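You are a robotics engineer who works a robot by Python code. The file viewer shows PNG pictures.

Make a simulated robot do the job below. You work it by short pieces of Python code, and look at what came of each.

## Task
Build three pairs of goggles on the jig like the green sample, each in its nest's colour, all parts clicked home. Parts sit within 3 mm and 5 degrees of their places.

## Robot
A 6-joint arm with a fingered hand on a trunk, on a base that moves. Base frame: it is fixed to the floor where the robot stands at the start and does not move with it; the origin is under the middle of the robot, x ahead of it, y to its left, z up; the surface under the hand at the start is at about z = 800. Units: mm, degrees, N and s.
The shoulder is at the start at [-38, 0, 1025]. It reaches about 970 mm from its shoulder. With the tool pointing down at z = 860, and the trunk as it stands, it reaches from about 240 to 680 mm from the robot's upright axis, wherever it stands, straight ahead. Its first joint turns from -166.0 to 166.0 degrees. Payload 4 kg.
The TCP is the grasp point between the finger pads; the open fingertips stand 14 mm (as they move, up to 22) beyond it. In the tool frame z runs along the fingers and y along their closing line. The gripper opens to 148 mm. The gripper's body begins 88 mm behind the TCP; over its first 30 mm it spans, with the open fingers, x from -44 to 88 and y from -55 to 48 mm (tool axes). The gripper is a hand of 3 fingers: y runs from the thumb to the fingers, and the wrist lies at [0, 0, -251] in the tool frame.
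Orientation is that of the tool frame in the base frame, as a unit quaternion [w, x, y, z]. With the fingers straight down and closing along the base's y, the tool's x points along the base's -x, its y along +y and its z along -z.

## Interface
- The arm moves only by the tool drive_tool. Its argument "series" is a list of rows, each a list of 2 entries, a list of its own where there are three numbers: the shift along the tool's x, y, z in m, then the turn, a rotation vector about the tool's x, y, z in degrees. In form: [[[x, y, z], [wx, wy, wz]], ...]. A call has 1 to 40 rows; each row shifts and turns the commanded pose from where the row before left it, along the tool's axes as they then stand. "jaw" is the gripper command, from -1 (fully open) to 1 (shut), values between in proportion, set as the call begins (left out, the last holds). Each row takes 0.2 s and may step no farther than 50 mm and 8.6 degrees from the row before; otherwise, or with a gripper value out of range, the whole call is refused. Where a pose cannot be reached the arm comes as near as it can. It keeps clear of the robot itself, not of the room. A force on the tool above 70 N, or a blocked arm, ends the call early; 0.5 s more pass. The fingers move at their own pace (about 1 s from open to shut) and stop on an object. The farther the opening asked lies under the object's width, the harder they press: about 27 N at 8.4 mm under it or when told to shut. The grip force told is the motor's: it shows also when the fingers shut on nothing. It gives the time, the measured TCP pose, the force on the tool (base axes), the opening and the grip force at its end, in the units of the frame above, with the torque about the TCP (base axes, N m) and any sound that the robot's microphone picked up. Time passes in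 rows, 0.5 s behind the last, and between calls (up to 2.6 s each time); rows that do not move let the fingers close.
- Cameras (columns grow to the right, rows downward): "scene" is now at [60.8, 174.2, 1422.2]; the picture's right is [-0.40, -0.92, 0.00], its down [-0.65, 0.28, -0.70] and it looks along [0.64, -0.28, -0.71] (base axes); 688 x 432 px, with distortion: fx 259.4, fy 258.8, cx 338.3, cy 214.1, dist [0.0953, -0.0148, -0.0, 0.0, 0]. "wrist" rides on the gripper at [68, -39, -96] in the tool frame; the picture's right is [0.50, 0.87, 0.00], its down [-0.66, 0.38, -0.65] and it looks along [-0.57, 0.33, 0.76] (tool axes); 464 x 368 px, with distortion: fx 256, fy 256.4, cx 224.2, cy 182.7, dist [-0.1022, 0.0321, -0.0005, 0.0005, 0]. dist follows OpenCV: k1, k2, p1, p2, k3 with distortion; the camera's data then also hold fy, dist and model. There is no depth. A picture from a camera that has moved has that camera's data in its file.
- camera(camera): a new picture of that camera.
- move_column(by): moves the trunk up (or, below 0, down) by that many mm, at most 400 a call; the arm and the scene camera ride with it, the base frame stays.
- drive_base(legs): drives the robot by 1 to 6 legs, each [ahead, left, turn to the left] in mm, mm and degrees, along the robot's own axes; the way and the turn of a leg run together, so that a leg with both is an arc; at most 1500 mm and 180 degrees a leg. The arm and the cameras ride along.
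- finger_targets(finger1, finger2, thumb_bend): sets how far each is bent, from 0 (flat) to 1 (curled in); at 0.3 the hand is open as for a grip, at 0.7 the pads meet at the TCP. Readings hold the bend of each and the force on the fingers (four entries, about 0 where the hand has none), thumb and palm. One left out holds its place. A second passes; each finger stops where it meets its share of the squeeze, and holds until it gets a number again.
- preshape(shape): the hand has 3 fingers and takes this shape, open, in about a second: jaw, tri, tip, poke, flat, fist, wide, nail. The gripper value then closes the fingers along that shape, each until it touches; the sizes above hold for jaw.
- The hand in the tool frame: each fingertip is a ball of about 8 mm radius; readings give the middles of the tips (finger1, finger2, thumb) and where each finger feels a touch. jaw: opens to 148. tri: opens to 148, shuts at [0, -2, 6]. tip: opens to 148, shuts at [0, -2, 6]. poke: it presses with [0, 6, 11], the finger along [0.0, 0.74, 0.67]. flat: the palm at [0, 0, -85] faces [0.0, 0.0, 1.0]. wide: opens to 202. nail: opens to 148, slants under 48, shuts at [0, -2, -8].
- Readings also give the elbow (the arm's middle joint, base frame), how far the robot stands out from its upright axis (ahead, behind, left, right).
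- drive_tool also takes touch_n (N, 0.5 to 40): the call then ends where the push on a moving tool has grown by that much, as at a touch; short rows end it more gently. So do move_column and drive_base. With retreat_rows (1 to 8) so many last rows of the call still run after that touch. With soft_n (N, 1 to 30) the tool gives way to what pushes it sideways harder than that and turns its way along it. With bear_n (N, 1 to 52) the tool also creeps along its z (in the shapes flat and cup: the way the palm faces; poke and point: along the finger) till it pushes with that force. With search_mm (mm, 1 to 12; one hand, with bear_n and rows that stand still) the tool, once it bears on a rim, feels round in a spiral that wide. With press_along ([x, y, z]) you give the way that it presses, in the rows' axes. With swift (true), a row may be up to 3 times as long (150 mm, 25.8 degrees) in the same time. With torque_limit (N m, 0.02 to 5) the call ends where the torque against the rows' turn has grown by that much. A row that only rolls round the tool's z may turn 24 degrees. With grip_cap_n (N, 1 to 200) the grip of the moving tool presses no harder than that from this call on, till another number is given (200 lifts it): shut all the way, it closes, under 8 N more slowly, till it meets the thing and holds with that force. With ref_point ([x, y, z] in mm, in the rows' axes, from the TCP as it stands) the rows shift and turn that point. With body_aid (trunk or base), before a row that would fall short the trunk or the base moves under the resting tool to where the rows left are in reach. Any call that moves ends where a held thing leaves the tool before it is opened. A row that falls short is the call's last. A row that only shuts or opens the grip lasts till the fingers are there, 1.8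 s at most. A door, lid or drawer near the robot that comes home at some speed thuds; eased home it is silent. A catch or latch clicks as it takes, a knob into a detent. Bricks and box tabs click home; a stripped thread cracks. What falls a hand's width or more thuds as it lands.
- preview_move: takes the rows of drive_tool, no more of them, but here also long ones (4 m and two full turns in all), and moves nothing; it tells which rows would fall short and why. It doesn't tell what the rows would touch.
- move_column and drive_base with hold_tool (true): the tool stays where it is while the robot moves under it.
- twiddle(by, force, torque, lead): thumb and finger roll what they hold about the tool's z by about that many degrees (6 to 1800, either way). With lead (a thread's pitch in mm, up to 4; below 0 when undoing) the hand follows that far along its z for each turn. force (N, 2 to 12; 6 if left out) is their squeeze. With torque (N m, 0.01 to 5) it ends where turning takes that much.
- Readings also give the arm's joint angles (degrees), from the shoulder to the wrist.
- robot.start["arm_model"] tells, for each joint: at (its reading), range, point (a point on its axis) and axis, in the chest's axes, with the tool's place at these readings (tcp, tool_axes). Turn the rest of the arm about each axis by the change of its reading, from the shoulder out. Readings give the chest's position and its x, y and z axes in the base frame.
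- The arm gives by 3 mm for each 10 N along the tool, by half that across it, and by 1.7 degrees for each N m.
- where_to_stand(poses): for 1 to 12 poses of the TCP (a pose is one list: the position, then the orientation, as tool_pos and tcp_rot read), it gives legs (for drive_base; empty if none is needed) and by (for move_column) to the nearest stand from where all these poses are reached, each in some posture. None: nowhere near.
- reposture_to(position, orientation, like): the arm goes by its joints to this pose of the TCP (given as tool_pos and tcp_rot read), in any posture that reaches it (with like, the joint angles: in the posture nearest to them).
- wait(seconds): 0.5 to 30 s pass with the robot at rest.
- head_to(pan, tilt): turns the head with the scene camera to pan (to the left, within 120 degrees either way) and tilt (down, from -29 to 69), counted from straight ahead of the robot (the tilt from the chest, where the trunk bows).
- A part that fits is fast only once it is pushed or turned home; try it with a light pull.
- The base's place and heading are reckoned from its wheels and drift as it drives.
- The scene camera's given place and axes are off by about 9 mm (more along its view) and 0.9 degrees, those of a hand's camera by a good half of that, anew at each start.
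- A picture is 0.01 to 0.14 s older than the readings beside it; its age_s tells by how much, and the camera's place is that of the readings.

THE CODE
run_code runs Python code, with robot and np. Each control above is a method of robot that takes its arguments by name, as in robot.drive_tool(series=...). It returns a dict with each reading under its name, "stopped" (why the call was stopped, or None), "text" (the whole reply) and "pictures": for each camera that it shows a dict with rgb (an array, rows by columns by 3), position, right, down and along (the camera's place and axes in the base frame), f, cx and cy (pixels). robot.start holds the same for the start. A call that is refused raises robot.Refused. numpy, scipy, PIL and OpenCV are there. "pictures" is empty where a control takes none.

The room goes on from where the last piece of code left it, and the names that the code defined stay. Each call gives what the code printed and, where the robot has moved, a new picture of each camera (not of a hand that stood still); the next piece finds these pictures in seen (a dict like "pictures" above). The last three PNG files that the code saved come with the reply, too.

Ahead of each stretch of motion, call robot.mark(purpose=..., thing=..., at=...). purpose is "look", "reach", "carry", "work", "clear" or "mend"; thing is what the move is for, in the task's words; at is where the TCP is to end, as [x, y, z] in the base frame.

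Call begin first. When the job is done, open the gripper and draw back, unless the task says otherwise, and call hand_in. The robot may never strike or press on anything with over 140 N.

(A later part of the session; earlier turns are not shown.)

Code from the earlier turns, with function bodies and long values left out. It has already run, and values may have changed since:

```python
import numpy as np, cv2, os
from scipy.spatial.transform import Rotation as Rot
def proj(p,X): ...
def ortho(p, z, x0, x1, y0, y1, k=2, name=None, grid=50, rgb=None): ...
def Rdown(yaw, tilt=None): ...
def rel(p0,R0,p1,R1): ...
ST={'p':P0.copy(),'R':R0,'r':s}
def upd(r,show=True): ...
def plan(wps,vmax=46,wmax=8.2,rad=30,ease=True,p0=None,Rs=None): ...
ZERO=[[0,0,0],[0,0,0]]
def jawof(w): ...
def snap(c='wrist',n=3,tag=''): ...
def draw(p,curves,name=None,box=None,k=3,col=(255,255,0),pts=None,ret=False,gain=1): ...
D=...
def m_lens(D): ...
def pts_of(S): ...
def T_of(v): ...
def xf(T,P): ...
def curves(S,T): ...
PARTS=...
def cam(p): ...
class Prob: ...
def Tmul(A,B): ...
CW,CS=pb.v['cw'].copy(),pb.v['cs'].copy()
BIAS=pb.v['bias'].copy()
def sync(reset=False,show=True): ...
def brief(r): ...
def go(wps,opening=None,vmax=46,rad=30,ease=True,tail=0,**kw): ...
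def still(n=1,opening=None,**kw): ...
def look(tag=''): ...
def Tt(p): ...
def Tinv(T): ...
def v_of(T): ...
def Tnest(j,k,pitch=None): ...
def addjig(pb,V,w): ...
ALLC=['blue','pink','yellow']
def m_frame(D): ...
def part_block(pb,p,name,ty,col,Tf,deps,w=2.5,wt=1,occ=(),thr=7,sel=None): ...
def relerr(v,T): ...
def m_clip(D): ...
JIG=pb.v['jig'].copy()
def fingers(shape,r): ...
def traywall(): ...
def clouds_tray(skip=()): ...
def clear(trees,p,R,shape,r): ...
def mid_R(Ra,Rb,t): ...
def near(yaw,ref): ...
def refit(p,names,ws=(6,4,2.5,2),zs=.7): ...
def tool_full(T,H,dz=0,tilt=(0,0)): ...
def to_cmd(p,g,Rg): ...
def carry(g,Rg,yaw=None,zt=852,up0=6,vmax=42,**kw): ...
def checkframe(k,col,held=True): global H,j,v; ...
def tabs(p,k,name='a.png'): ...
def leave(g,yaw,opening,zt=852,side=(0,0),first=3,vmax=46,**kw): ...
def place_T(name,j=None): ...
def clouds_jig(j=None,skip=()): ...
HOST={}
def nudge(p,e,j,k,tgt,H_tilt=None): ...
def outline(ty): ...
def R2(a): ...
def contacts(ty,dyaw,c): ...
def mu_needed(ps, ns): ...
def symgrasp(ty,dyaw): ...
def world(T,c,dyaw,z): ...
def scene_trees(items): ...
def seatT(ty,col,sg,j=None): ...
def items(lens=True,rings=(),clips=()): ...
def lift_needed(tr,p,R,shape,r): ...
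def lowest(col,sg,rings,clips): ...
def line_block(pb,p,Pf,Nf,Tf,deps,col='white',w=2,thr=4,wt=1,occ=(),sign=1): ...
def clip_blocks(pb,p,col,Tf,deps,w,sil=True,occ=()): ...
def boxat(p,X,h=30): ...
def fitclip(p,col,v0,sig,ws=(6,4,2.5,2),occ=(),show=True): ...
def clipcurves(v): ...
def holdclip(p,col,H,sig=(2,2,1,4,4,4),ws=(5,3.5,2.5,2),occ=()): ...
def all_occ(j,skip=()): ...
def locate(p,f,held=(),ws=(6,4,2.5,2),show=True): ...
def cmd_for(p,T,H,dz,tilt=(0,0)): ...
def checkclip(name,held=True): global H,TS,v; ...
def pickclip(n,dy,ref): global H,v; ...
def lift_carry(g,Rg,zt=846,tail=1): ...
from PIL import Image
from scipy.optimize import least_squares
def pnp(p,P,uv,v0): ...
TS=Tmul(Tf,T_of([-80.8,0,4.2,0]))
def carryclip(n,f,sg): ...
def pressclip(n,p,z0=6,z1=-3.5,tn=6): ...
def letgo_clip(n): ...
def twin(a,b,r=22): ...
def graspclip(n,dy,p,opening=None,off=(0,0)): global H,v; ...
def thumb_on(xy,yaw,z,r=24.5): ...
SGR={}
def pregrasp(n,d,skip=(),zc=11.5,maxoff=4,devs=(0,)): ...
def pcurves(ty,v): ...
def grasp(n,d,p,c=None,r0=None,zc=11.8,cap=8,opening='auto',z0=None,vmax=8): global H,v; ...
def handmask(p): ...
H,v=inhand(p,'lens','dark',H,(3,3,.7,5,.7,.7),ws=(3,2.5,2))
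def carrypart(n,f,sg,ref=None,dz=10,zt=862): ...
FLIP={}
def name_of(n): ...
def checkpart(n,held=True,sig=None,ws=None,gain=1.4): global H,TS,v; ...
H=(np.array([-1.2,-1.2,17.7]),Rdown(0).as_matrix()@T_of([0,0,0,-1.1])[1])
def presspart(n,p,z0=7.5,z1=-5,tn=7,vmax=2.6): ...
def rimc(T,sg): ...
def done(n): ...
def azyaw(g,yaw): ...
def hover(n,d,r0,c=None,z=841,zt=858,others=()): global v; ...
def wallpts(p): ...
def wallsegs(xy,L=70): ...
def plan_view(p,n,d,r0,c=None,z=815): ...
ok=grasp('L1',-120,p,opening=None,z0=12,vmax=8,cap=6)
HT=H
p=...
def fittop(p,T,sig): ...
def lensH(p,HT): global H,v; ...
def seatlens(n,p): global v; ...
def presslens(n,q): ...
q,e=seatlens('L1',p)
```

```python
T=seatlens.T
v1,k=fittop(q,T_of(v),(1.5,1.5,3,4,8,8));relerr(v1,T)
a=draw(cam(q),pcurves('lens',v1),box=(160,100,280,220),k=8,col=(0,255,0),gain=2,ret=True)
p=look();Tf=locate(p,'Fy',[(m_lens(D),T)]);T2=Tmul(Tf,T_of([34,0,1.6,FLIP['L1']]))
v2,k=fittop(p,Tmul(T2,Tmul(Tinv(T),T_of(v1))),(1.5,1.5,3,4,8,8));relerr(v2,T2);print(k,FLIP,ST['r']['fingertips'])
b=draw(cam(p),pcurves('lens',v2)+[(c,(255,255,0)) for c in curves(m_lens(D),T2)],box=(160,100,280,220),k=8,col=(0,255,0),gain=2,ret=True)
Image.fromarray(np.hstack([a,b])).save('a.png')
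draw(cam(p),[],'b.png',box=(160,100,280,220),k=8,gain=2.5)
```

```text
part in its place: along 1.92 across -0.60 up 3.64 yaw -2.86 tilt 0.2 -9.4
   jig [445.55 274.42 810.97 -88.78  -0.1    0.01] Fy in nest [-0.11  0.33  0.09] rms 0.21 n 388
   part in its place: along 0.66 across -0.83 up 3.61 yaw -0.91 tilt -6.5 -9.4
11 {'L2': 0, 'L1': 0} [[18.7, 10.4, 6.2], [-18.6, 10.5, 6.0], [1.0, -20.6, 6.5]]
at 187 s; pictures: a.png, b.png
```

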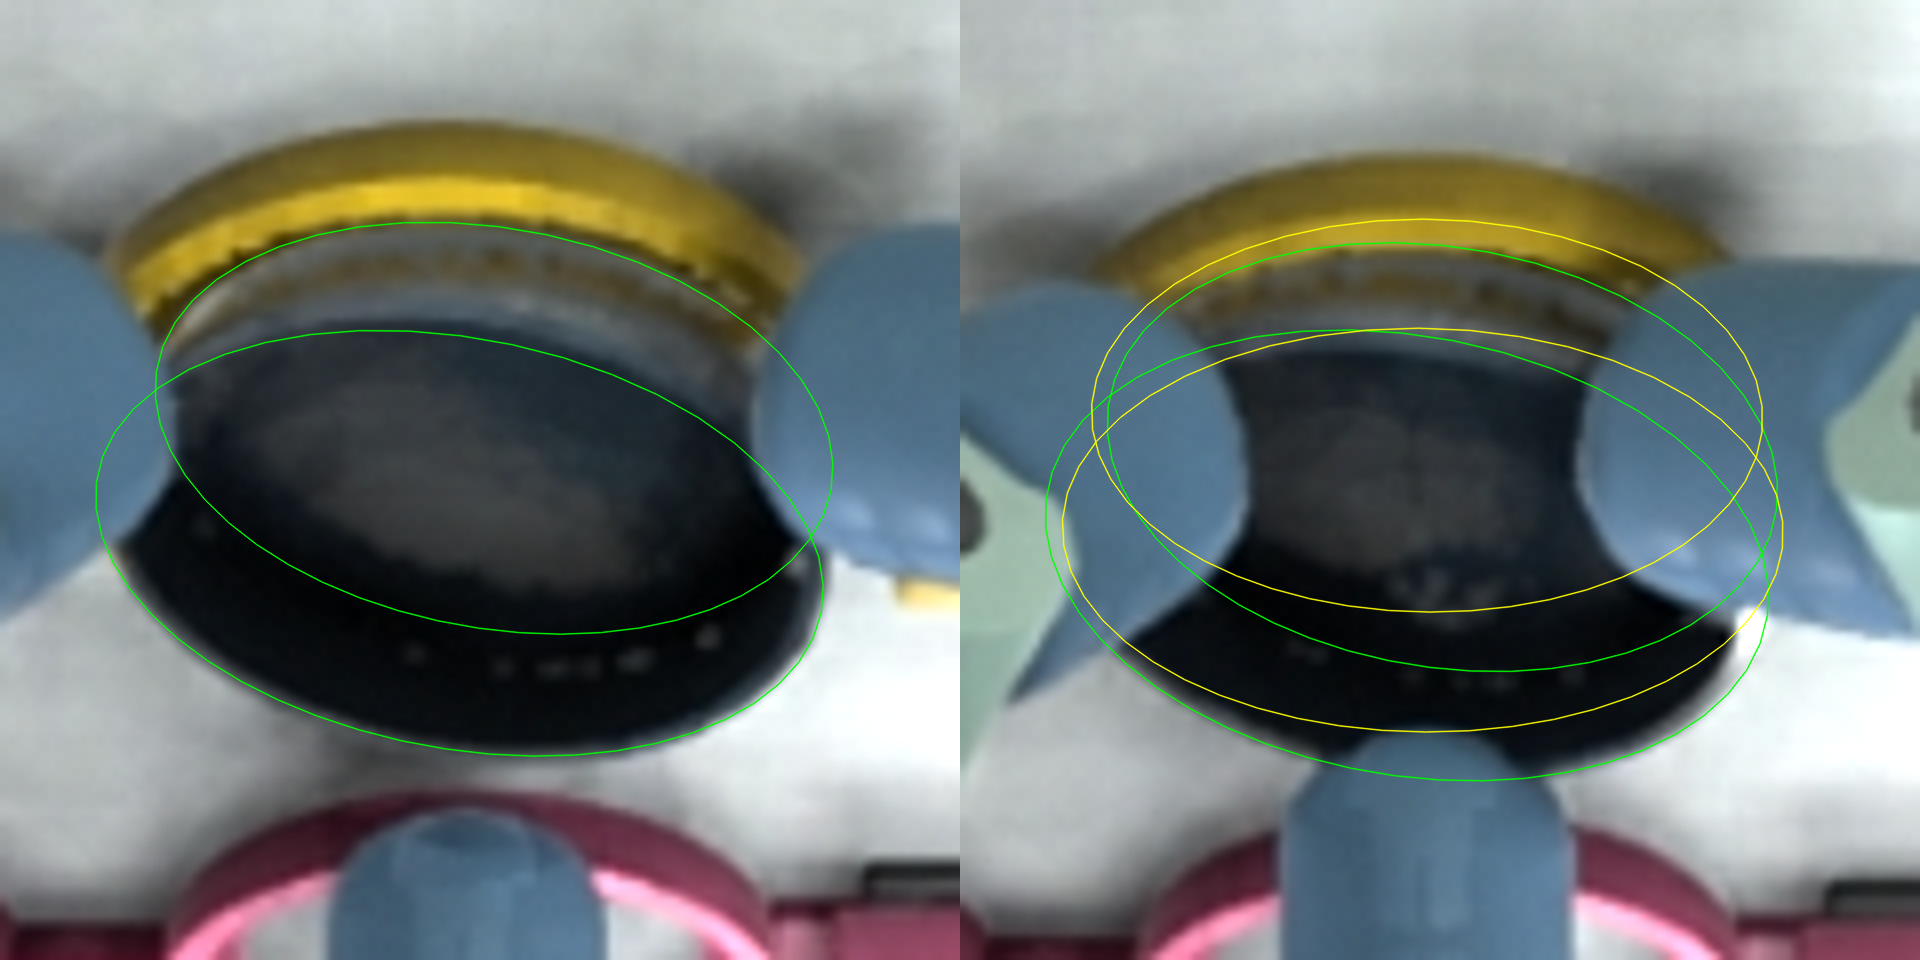

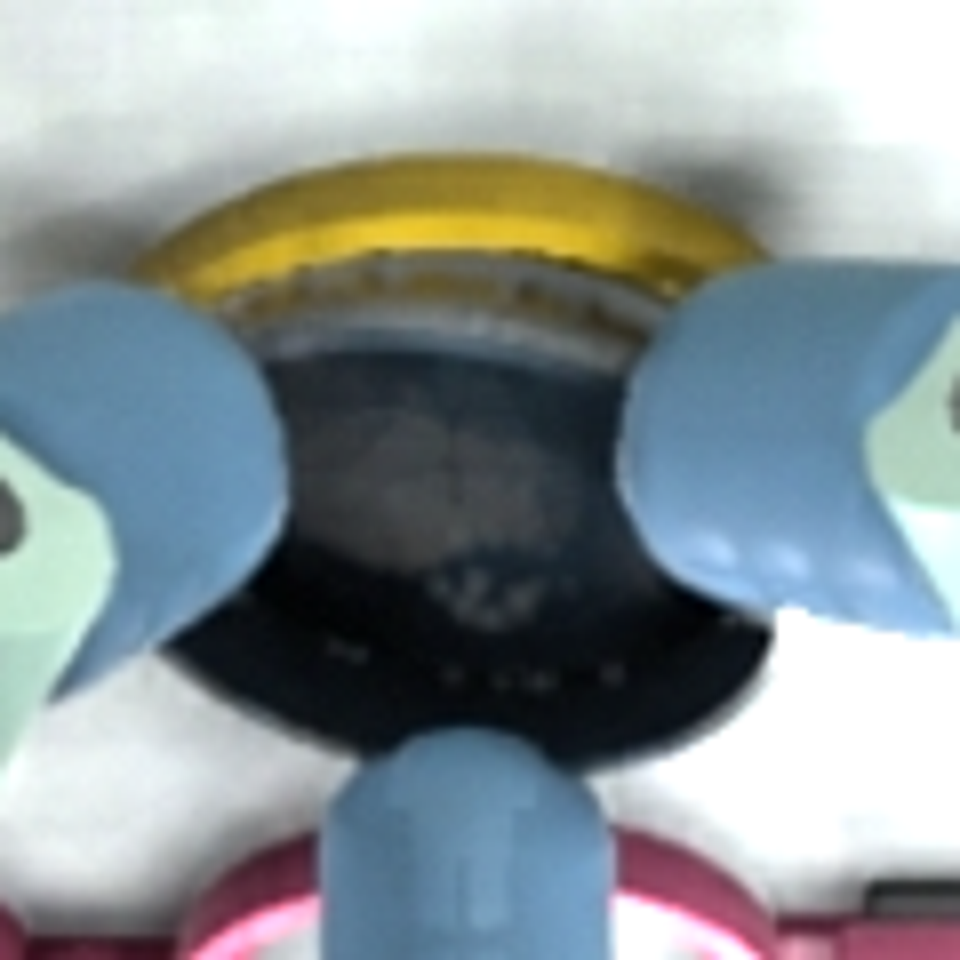

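```python
robot.mark(purpose='mend',thing='lens',at=[509,244,838])
c0=ST['c'].copy()
r=go([(c0+[1.4,2.6,0],ST['cR'])],vmax=1.5,ease=False);print('HEARD',r.get('heard'),r['fingertips'])
p=look();Tf=locate(p,'Fy',[(m_lens(D),T)]);T2=Tmul(Tf,T_of([34,0,1.6,0]))
v2,k=fittop(p,Tmul(T2,T_of([0,0,2,0,-3,-4])),(1.5,1.5,3,4,8,8));relerr(v2,T2)
draw(cam(p),pcurves('lens',v2)+[(c,(255,255,0)) for c in curves(m_lens(D),T2)],'a.png',box=(160,100,280,220),k=8,col=(0,255,0),gain=2)
```

```text
t 188.2 F [-1.8, -4.4, 2.3] T [-0.08, 0.05, 0.06] open 24.9 grip 9.3 ff [8.1, 7.5, 0.1] stop stopped in row 2: the held thing left the tool; the commanded pose is now the measured one {'touch': [[15.0, 10.3, 13.0], [-14.7, 6.7, 8.5], None]}
   at [507.7 241.  841.8] [151.55  -0.62  -0.08] off cmd [0. 0. 0.] [0. 0. 0.]
HEARD None [[17.9, 8.1, 5.6], [-17.6, 8.1, 4.4], [-0.6, -11.7, 2.4]]
   jig [445.58 274.7  812.01 -88.68   0.     0.08] Fy in nest [-0.3   0.4   0.06] rms 0.20 n 376
   part in its place: along 0.00 across 0.00 up 2.00 yaw 0.21 tilt -3.0 -4.0
at 188 s; pictures: scene, wrist, a.png
```

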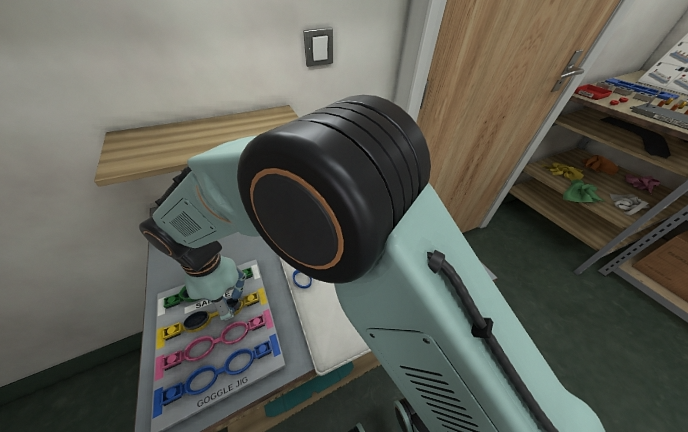

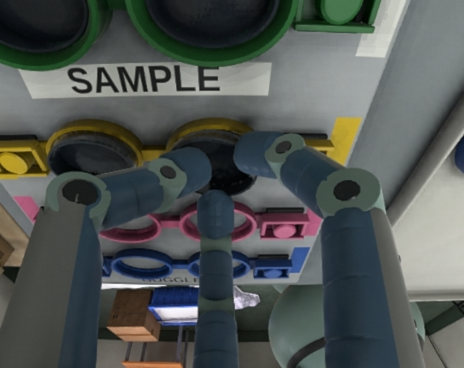

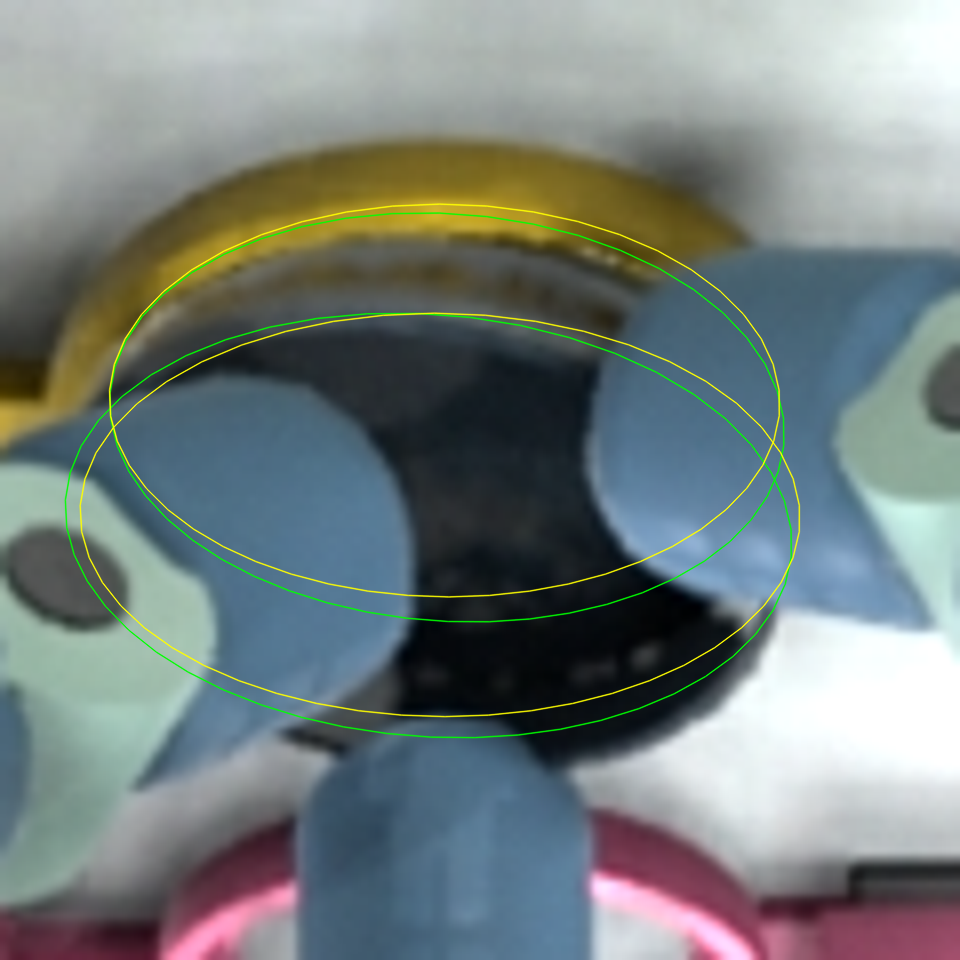

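```python
c0=ST['c'].copy()
r=go([(c0+[0,0,1.5],ST['cR']),(c0+[0,0,4],ST['cR'])],opening=45,grip_cap_n=200,vmax=2,ease=False,rad=1,tail=1);print('HEARD',r.get('heard'),r['fingertips'])
def lenscheck(n,init=(0,0,1,0,0,0)):
    global v
    p=look();f,sg=HOST[n];Tf=locate(p,f,[(m_lens(D),seatlens.T)]);T=Tmul(Tf,T_of([sg*34,0,1.6,FLIP[n]]));seatlens.T=T
    v,k=fittop(p,Tmul(T,T_of(init)),(1.,1.,3,2,6,6));v,k=fittop(p,T_of(v),(1.,1.,3,2,6,6));e=relerr(v,T)
    draw(cam(p),pcurves('lens',v)+[(c,(255,255,0)) for c in curves(m_lens(D),T)],'a.png',box=(150,90,290,220),k=7,col=(0,255,0),gain=1.8)
    return p,e
p,e=lenscheck('L1',(1,-.5,3,0,-3,-7))
```

```text
t 189.2 F [0.5, 0.1, 0.2] T [-0.03, 0.02, 0.0] open 45.9 grip 0.1 ff [0.0, 0.0, 0.1] stop None 
   at [510.4 242.1 845.5] [151.45  -0.65   0.03] off cmd [ 2.7  1.1 -0.3] [-0.1  -0.03  0.11]
HEARD None [[27.3, 15.9, 6.1], [-27.3, 15.8, 6.4], [0.0, -30.2, 6.5]]
   jig [447.01 274.24 812.97 -88.73  -0.12   0.05] Fy in nest [0.07 0.24 0.09] rms 0.22 n 416
   part in its place: along -0.70 across -0.05 up 0.27 yaw 1.26 tilt 0.5 -1.6
at 189 s; pictures: scene, wrist, a.png
```

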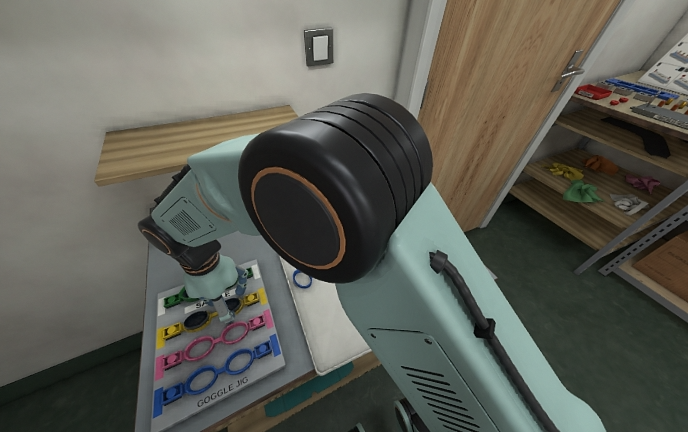

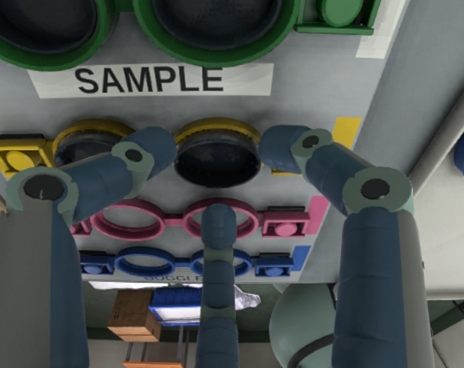

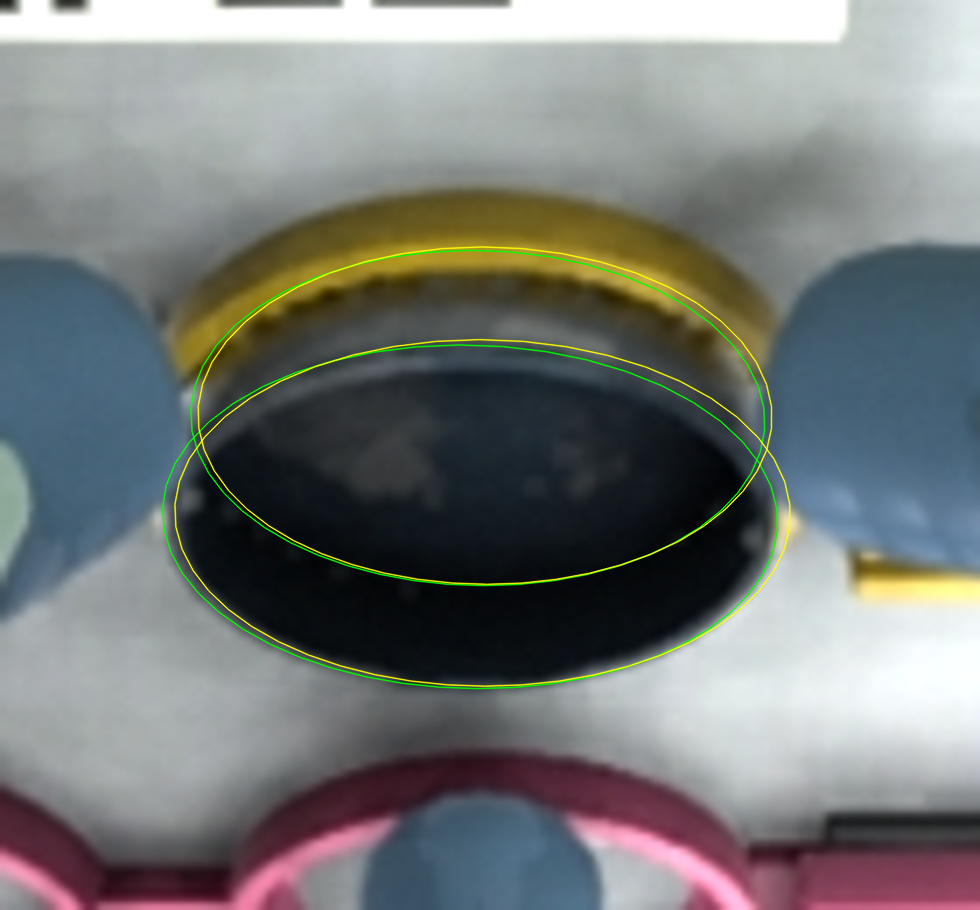

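```python
def presslens(n,q,tn=10):
    g,Rg=cmd_for(q,seatlens.T,seatlens.HP,0);c0=ST['c'].copy();a=np.r_[g[:2],max(c0[2],g[2]+1.5)];print('   gap',(a-g)[2].round(1))
    robot.mark(purpose='work',thing='lens',at=list(g))
    rows=[rel(c0,ST['cR'],a,Rg),ZERO,ZERO]+plan([(g+[0,0,-8],Rg)],vmax=2.5,ease=False,p0=a,Rs=Rg)
    r=robot.drive_tool(series=rows,jaw=jawof(22),touch_n=tn);upd(r,False);brief(r);ST['c'],ST['cR']=g+[0,0,-8],Rg;sync(bool(r['stopped']))
    print('HEARD',r.get('heard'),r['fingertips'])
    if r.get('heard')=='snap': done(n)
    return r.get('heard')=='snap'
snapped=presslens('L1',p)
```

```text
gap 2.4
t 191.3 F [1.5, -1.5, 6.7] T [0.01, -0.1, 0.05] open 20.2 grip 0.3 ff [4.9, 7.8, 7.6] stop None {'touch': [[15.2, 4.2, 10.6], [-12.6, 9.8, 9.8], [5.7, -15.9, 9.1]]}
   at [510.7 240.8 837.1] [151.38   0.14  -0.07] off cmd [3.8 0.4 1.7] [-0.07  0.22 -0.01]
HEARD None [[11.4, 7.7, 1.9], [-9.3, 4.9, 2.9], [-0.2, -12.6, 3.1]]
at 191 s; pictures: scene, wrist
```

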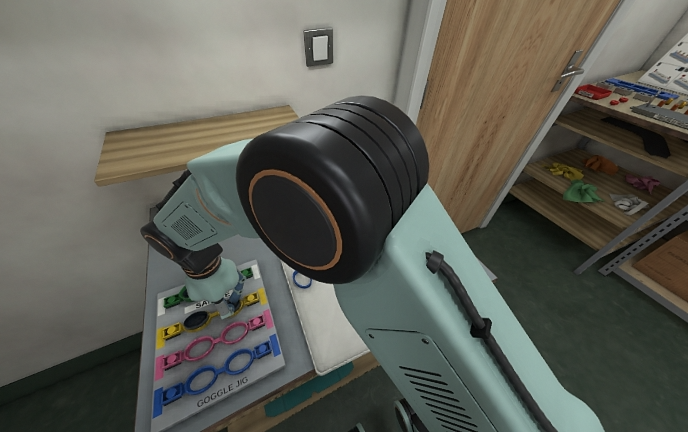

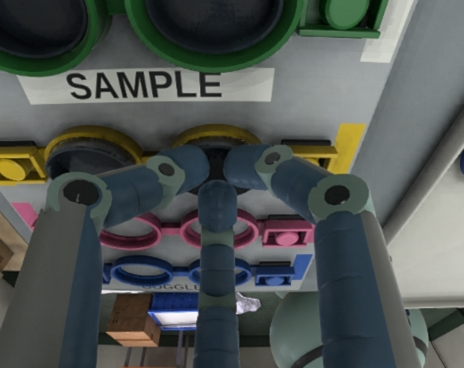

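```python
r=go([(ST['c']+[0,0,-7],ST['cR'])],vmax=2,ease=False,touch_n=9);print('HEARD',r.get('heard'),r['fingertips'])
if r.get('heard')=='snap': done('L1')
```

```text
t 192.4 F [0.4, -0.3, 7.5] T [0.0, -0.16, 0.08] open 18.9 grip 0.1 ff [10.3, 21.3, 19.7] stop stopped in row 3: the force on the tool changed by as much as was asked; the commanded pose now lies on the row's line, as far along as the tool got {'touch': [[14.3, 4.0, 11.7], [-12.4, 10.7, 8.9], [5.0, -15.2, 12.5]]}
   at [510.3 241.4 838.6] [151.59   0.39  -0.05] off cmd [0. 0. 0.] [0. 0. 0.]
HEARD None [[12.6, 8.4, 3.9], [-9.3, 4.9, 2.9], [-0.6, -14.0, 4.2]]
at 192 s; pictures: scene, wrist
```

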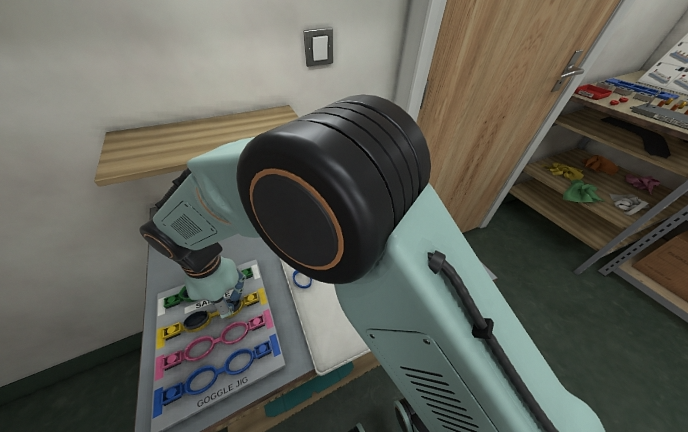

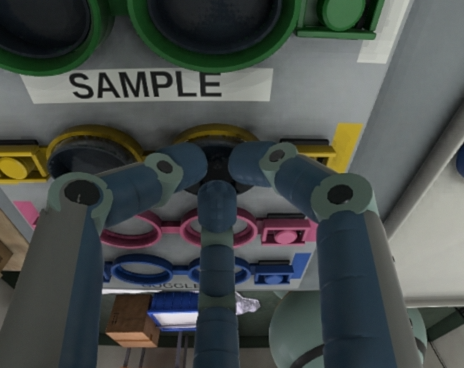

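```python
r=still(4,bear_n=22);print('HEARD',r.get('heard'),r['fingertips'])
if r.get('heard')=='snap': done('L1')
p=look();draw(cam(p),[],'a.png',box=(150,90,290,220),k=7,gain=1.8)
```

```text
t 193.7 F [-5.6, -2.3, 20.2] T [-0.02, 0.76, 0.09] open 24.5 grip 0.1 ff [0.1, 24.1, 0.0] stop None {'mean force': [0.33, -0.72, 15.4], 'touch': [None, [-29.5, 16.3, 14.5], None]}
   at [506.1 241.8 833. ] [151.63  -1.02  -0.03] off cmd [0. 0. 0.] [0. 0. 0.]
HEARD None [[16.6, 9.8, 6.0], [-25.5, 17.9, 8.4], [-0.8, -19.1, 6.3]]
at 194 s; pictures: scene, wrist, a.png
```

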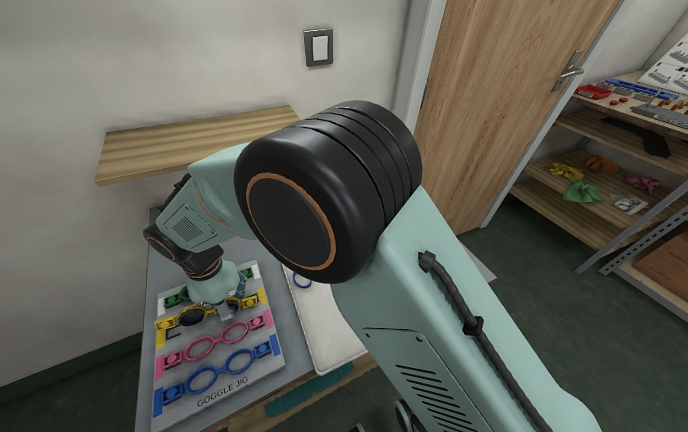

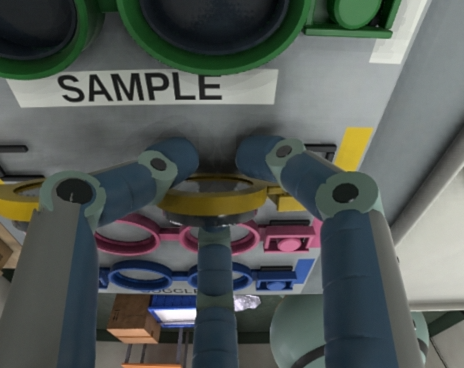

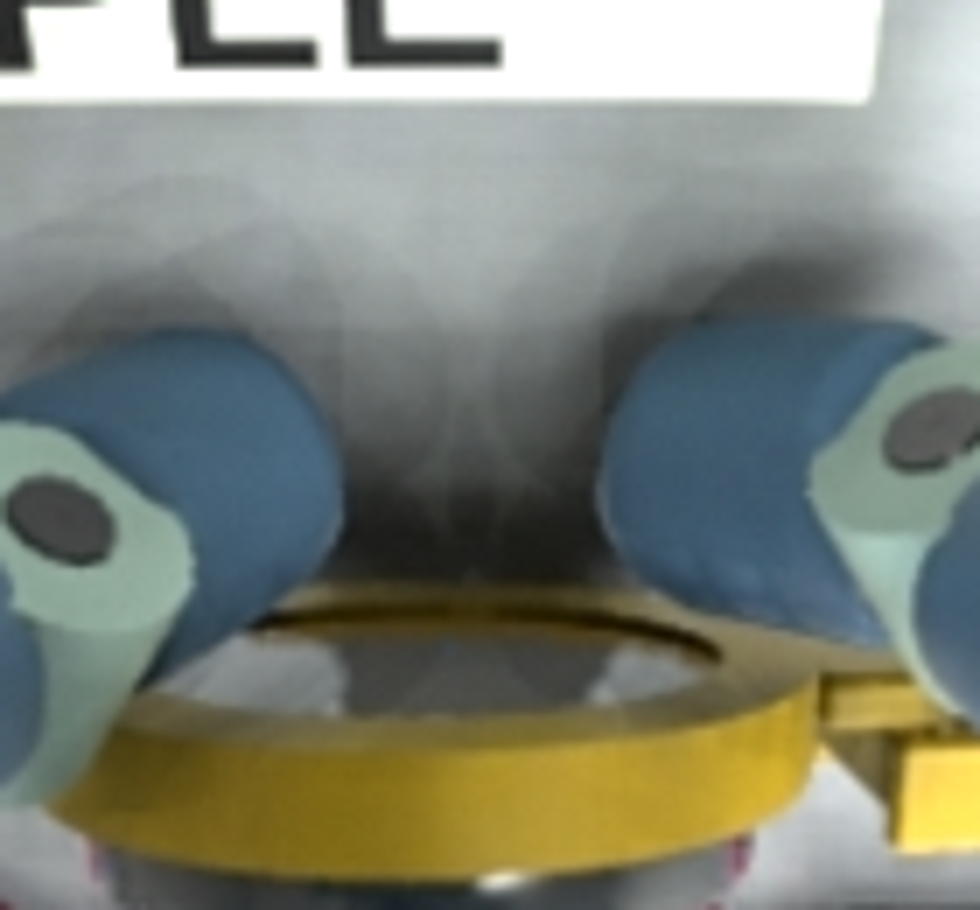

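```python
ps=snap('scene')
draw(cam(ps),[],'b.png',box=(140,255,300,375),k=7,gain=1.2)
draw(cam(p),[],'a.png',box=(0,110,400,300),k=4,gain=1.6)
j=locate.j;Tn=Tnest(j,1);print(Tn[0],p['q'])
tips=xf(Tt(p),np.array(r['fingertips']));print(xf(Tinv(Tn),tips),xf(Tinv(Tn),xf(Tt(p),np.array([r['touch'][1]]))))
```

```text
[506.76351442 275.56554348 812.85138474] [508.55485059 242.31897182 830.59569864]
[[ 50.04152344  10.47267601  11.71625155]
 [ 36.06848451 -30.07581221   9.62955908]
 [ 16.31466016   9.80145563  11.38737949]] [[ 32.69297571 -32.79412081   3.54788672]]
at 194 s; pictures: b.png, a.png
```

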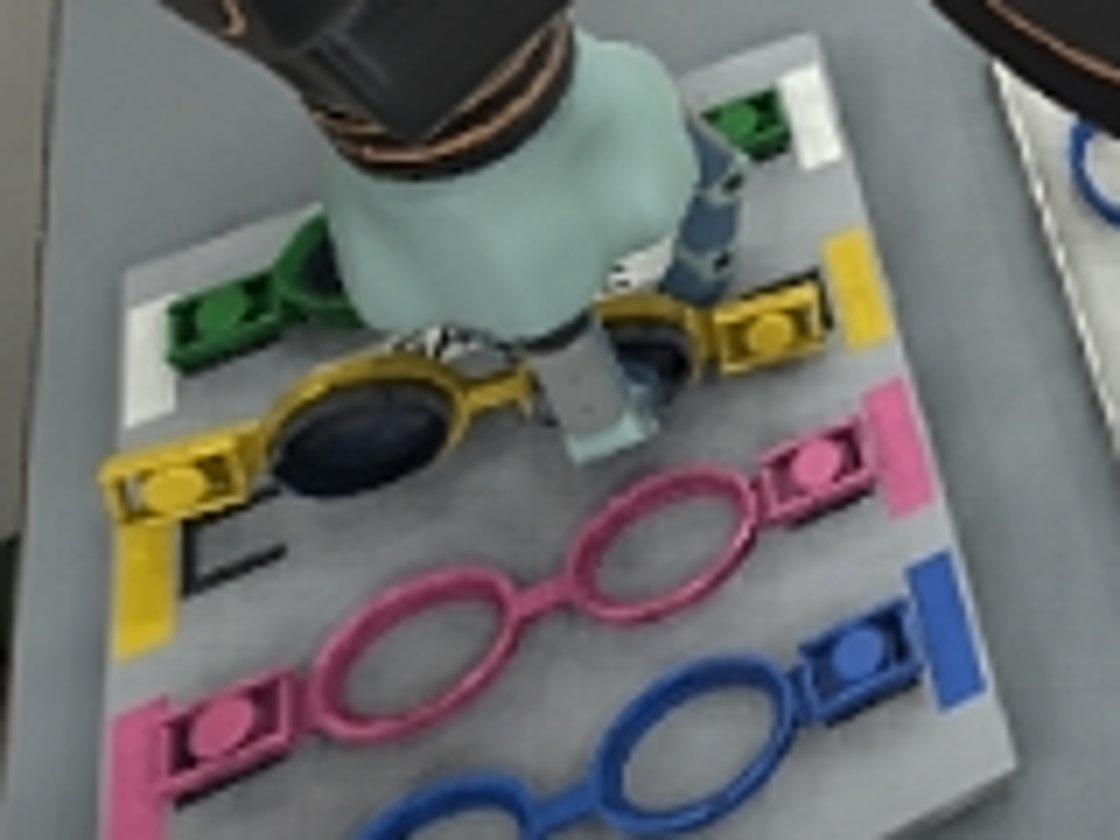

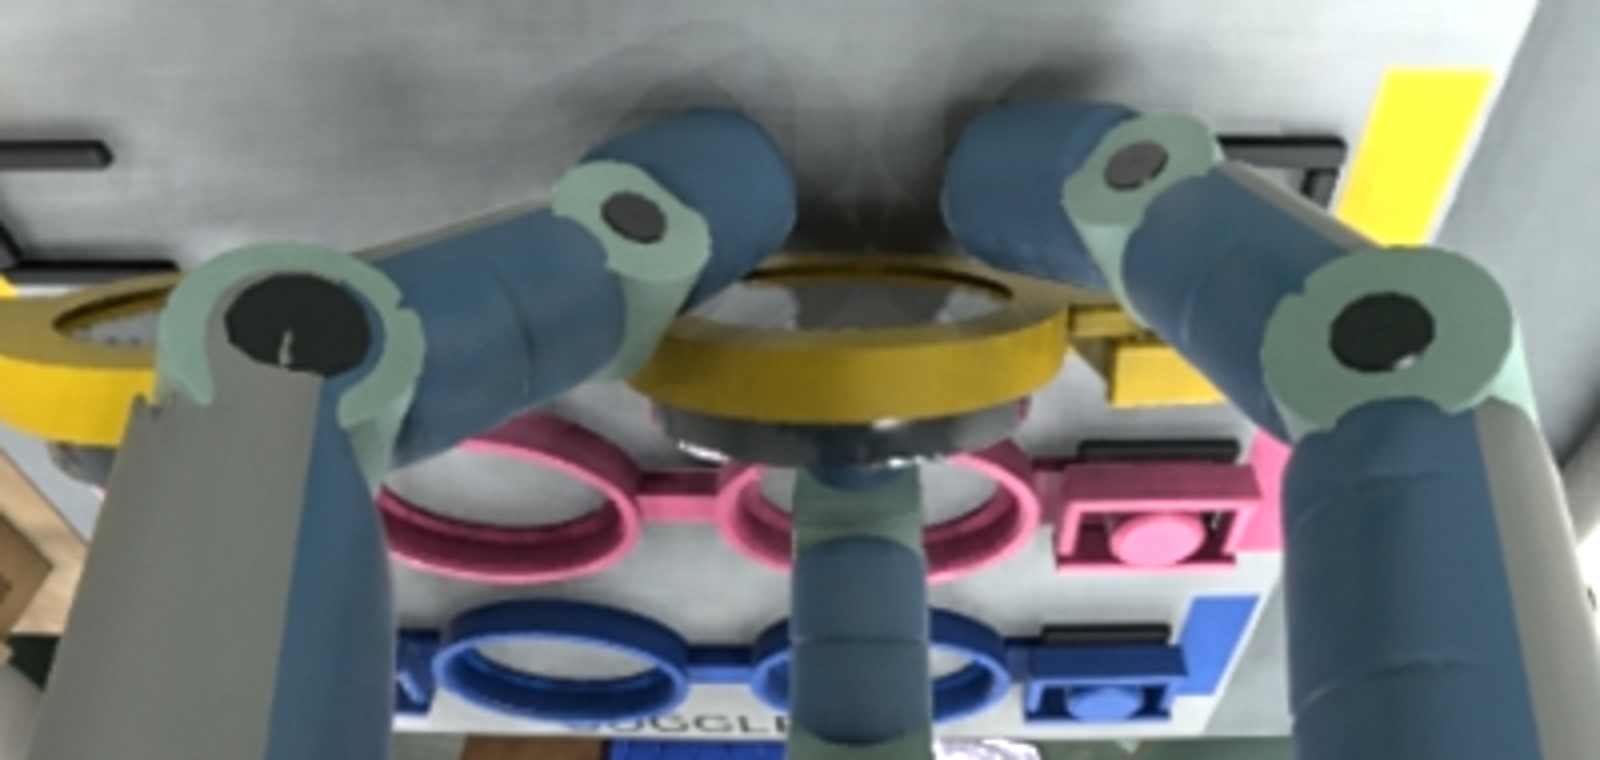

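```python
p=look();print(ST['r']['wrist_force'],p['q'])
pb=Prob();pb.add('cw',CW,1e-6);pb.add('bias',BIAS,1e-6);pb.add('jig',np.r_[JIG[:4],0,0],[3,3,2,.5,.1,.1])
for w in(6,4,2.5):
    pb.bl=[];p['occ']=[]
    for n in('Fp','Fb'): part_block(pb,p,n,'frame',PARTS[n][1],lambda v,n=n:place_T(n,v['jig']),['jig'],w=w,occ=all_occ(pb.v['jig'],['Fy','Fp','Fb','L2','Cy1','Cy2']))
    addjig(pb,[(p,ALLC,ALLC)],w);pb.solve(2,c=max(.5,w/3.5))
j=pb.v['jig'].copy();print(j,pb.rms,pb.n);Tn=Tnest(j,1)
def rollT(th,y=-20.6,x=0,z=0,yaw=0,pitch=0):
    R=Rot.from_euler('ZYX',[yaw,pitch,th],degrees=True).as_matrix();return (np.array([x,y,z])-R@np.array([0,-20.6,0]),R)
def asm(T,col=(0,255,0)):
    cs=curves(m_frame(D),T)
    for sg in(-1,1): cs+=curves(m_lens(D),Tmul(T,T_of([sg*34,0,1.8,0])))[1:]+curves(m_clip(D)[:2],Tmul(T,T_of([sg*80.8,0,4.4,0])))
    return [(c,col) for c in cs]
x=np.array([65,-20,0,0,0,0.])
pb=Prob();pb.add('cw',CW,1e-6);pb.add('bias',BIAS,1e-6);pb.add('x',x,[15,8,5,3,4,3])
for w in(14,10,6,4,2.5,2):
    pb.bl=[];part_block(pb,p,'x','frame','yellow',lambda v:Tmul(Tn,rollT(*v['x'])),['x'],w=w);pb.solve(2,c=max(.5,w/3.5))
x=pb.v['x'].copy();print(x,pb.sd['x'],pb.rms,pb.n)
draw(cam(p),asm(Tmul(Tn,rollT(*x))),'a.png',box=(0,110,400,300),k=4,gain=1.6)
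draw(cam(ps),asm(Tmul(Tn,rollT(*x))),'b.png',box=(140,255,300,375),k=7,gain=1.2)
```

```text
[-5.6, -2.3, 20.2] [508.55485059 242.31897182 830.59569864]
[446.74277927 274.7374514  812.30789808 -88.91503611  -0.42504135   0.27055918] 0.5049229796319132 426
[ 47.61926577 -25.31138879  11.23219863   1.08651783   1.05228995   1.72158154] [0.42188772 1.70874734 1.02500384 1.76270612 2.10475468 2.09698644] 0.8937759504251559 33
at 194 s; pictures: a.png, b.png
```

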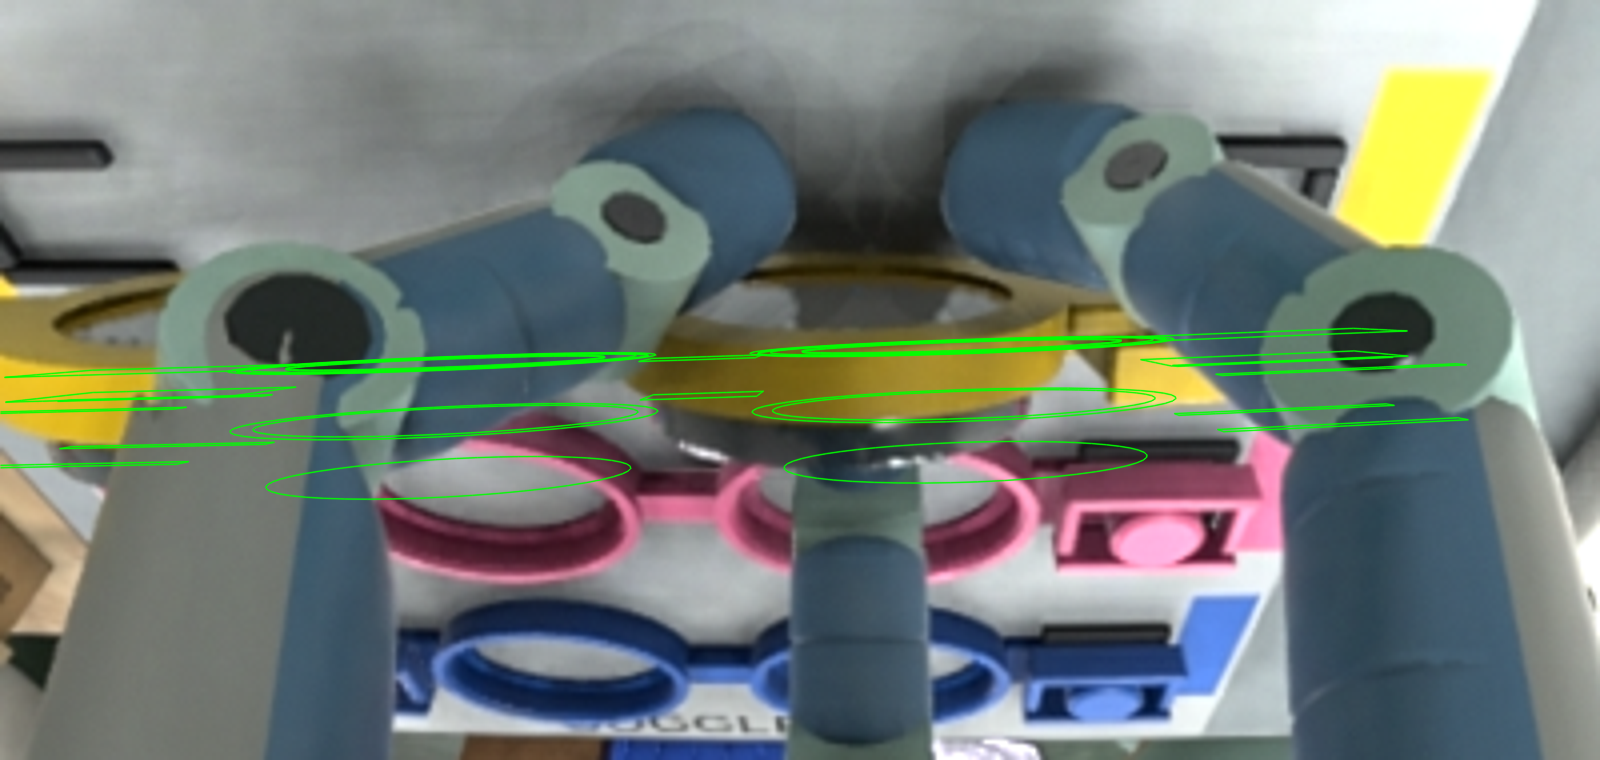

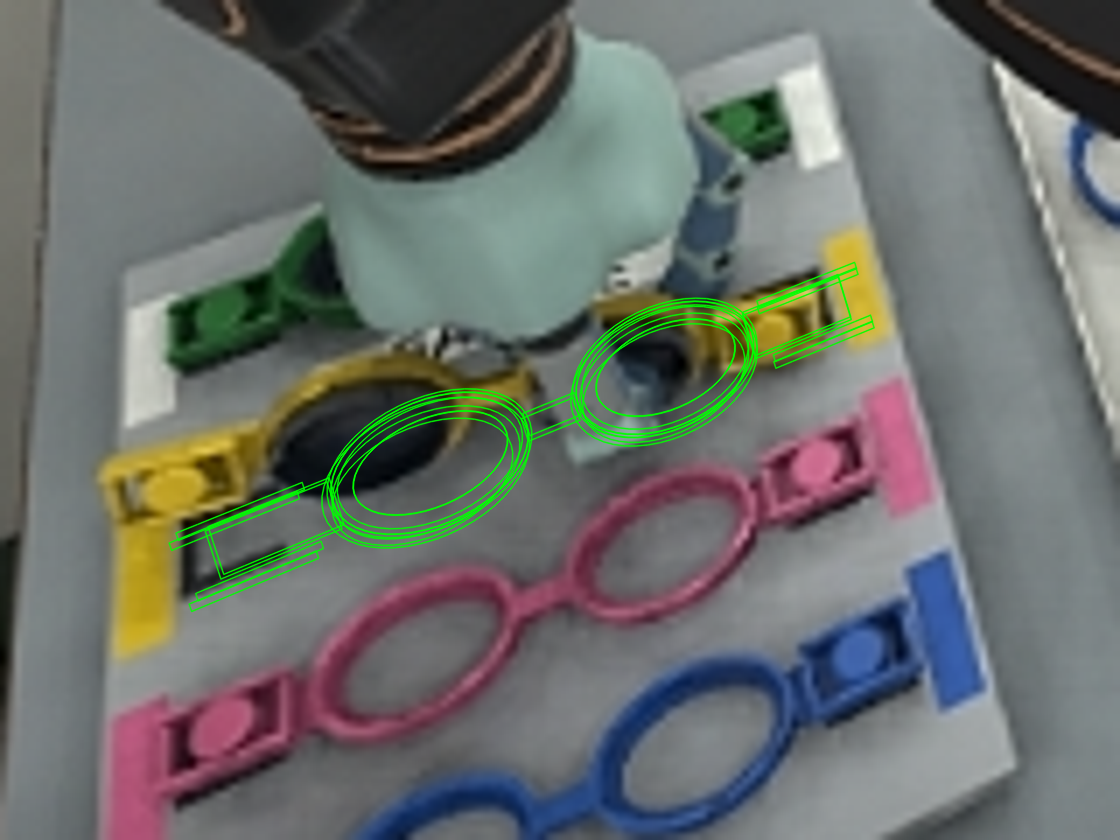

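```python
Pw=np.array([[34,20.57,0],[34,20.57,7.54],[34,16.8,15],[34,-20.57,0],[61.6,0,0]]);uw=np.array([(850,347),(848,422),(845,466),(860,253),(1068,305)])/4+[0,110]-.5
Ps=np.array([[-80.8,0,11.7],[80.8,0,11.7],[0,0,5.4],[-34,0,15]]);us=np.array([(175,485),(770,332),(490,392),(365,440)])/7+[140,255]-.5
# scene offset from the pink clips' bosses
pk=xf(place_T('Fp',j),np.array([[-80.8,0,11.7],[80.8,0,11.7]]));off=(np.array([(218,733),(820,462)])/7+[140,255]-.5-proj(cam(ps),pk));print(off)
def res(x):
    T=Tmul(Tn,rollT(*x));return np.r_[(proj(cam(p),xf(T,Pw))-uw).ravel()*np.tile([.3,1],5),(proj(cam(ps),xf(T,Ps))+off.mean(0)-us).ravel()*1.5]
rr=least_squares(res,[60,-15,0,0,0,0]);x=rr.x;print(x,rr.fun.round(1))
for w in(3,2):
    pb=Prob();pb.add('cw',CW,1e-6);pb.add('bias',BIAS,1e-6);pb.add('x',x,[3,2,1,1,1.5,1.5]);part_block(pb,p,'x','frame','yellow',lambda v:Tmul(Tn,rollT(*v['x'])),['x'],w=w);pb.solve(2,c=.7);x=pb.v['x'].copy()
print(x,pb.rms,pb.n)
TA=rollT(*x)
draw(cam(p),asm(Tmul(Tn,TA)),'a.png',box=(0,110,400,300),k=4,gain=1.6)
draw(cam(ps),asm(Tmul(Tn,TA)),'b.png',box=(140,255,300,375),k=7,gain=1.2)
F=fingers('jaw',[19,31,19]);Pn=xf(Tinv(Tn),xf(Tt(p),F[:,:3]))
import matplotlib;matplotlib.use('Agg');import matplotlib.pyplot as plt
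fig,ax=plt.subplots(figsize=(10,8))
for q_,rad,i in zip(Pn,F[:,3],F[:,4]): ax.add_patch(plt.Circle(q_[1:],rad,fill=False,color='rgb'[int(i)],lw=.5))
for c,_ in asm(TA): 
    if c[:,0].mean()>0: ax.plot(c[:,1],c[:,2],'k',lw=.7)
tp=xf(Tinv(Tn),xf(Tt(p),np.array(r['fingertips'])));ax.plot(tp[:,1],tp[:,2],'m+');print(tp,xf(Tinv(TA),tp))
ax.axhline(0);ax.set_aspect('equal');ax.set_xlim(-70,50);ax.set_ylim(-5,80);ax.grid();fig.savefig('c.png')
```

```text
[[ 0.37677834  1.46992688]
 [ 1.40114976 -0.00432561]]
[63.32916359 -2.35375493 -5.69706304  3.82539222 -7.08281189  3.9037159 ] [ 0.5  0.3  0.3 -0.8 -0.1  1.  -2.1  0.1 -0.1 -0.4  1.4 -0.2 -0.7 -0.2  0.7 -0.3 -0.6  0.6]
[65.80858842 -3.7390783  -6.37067014  3.85902822 -4.51358156  5.70353113] 0.07467110205142267 19
Traceback (most recent call last):
  File "code135", line 15, in <module>
    import matplotlib;matplotlib.use('Agg');import matplotlib.pyplot as plt
    ^^^^^^^^^^^^^^^^^
ModuleNotFoundError: No module named 'matplotlib'
at 194 s; pictures: a.png, b.png
```

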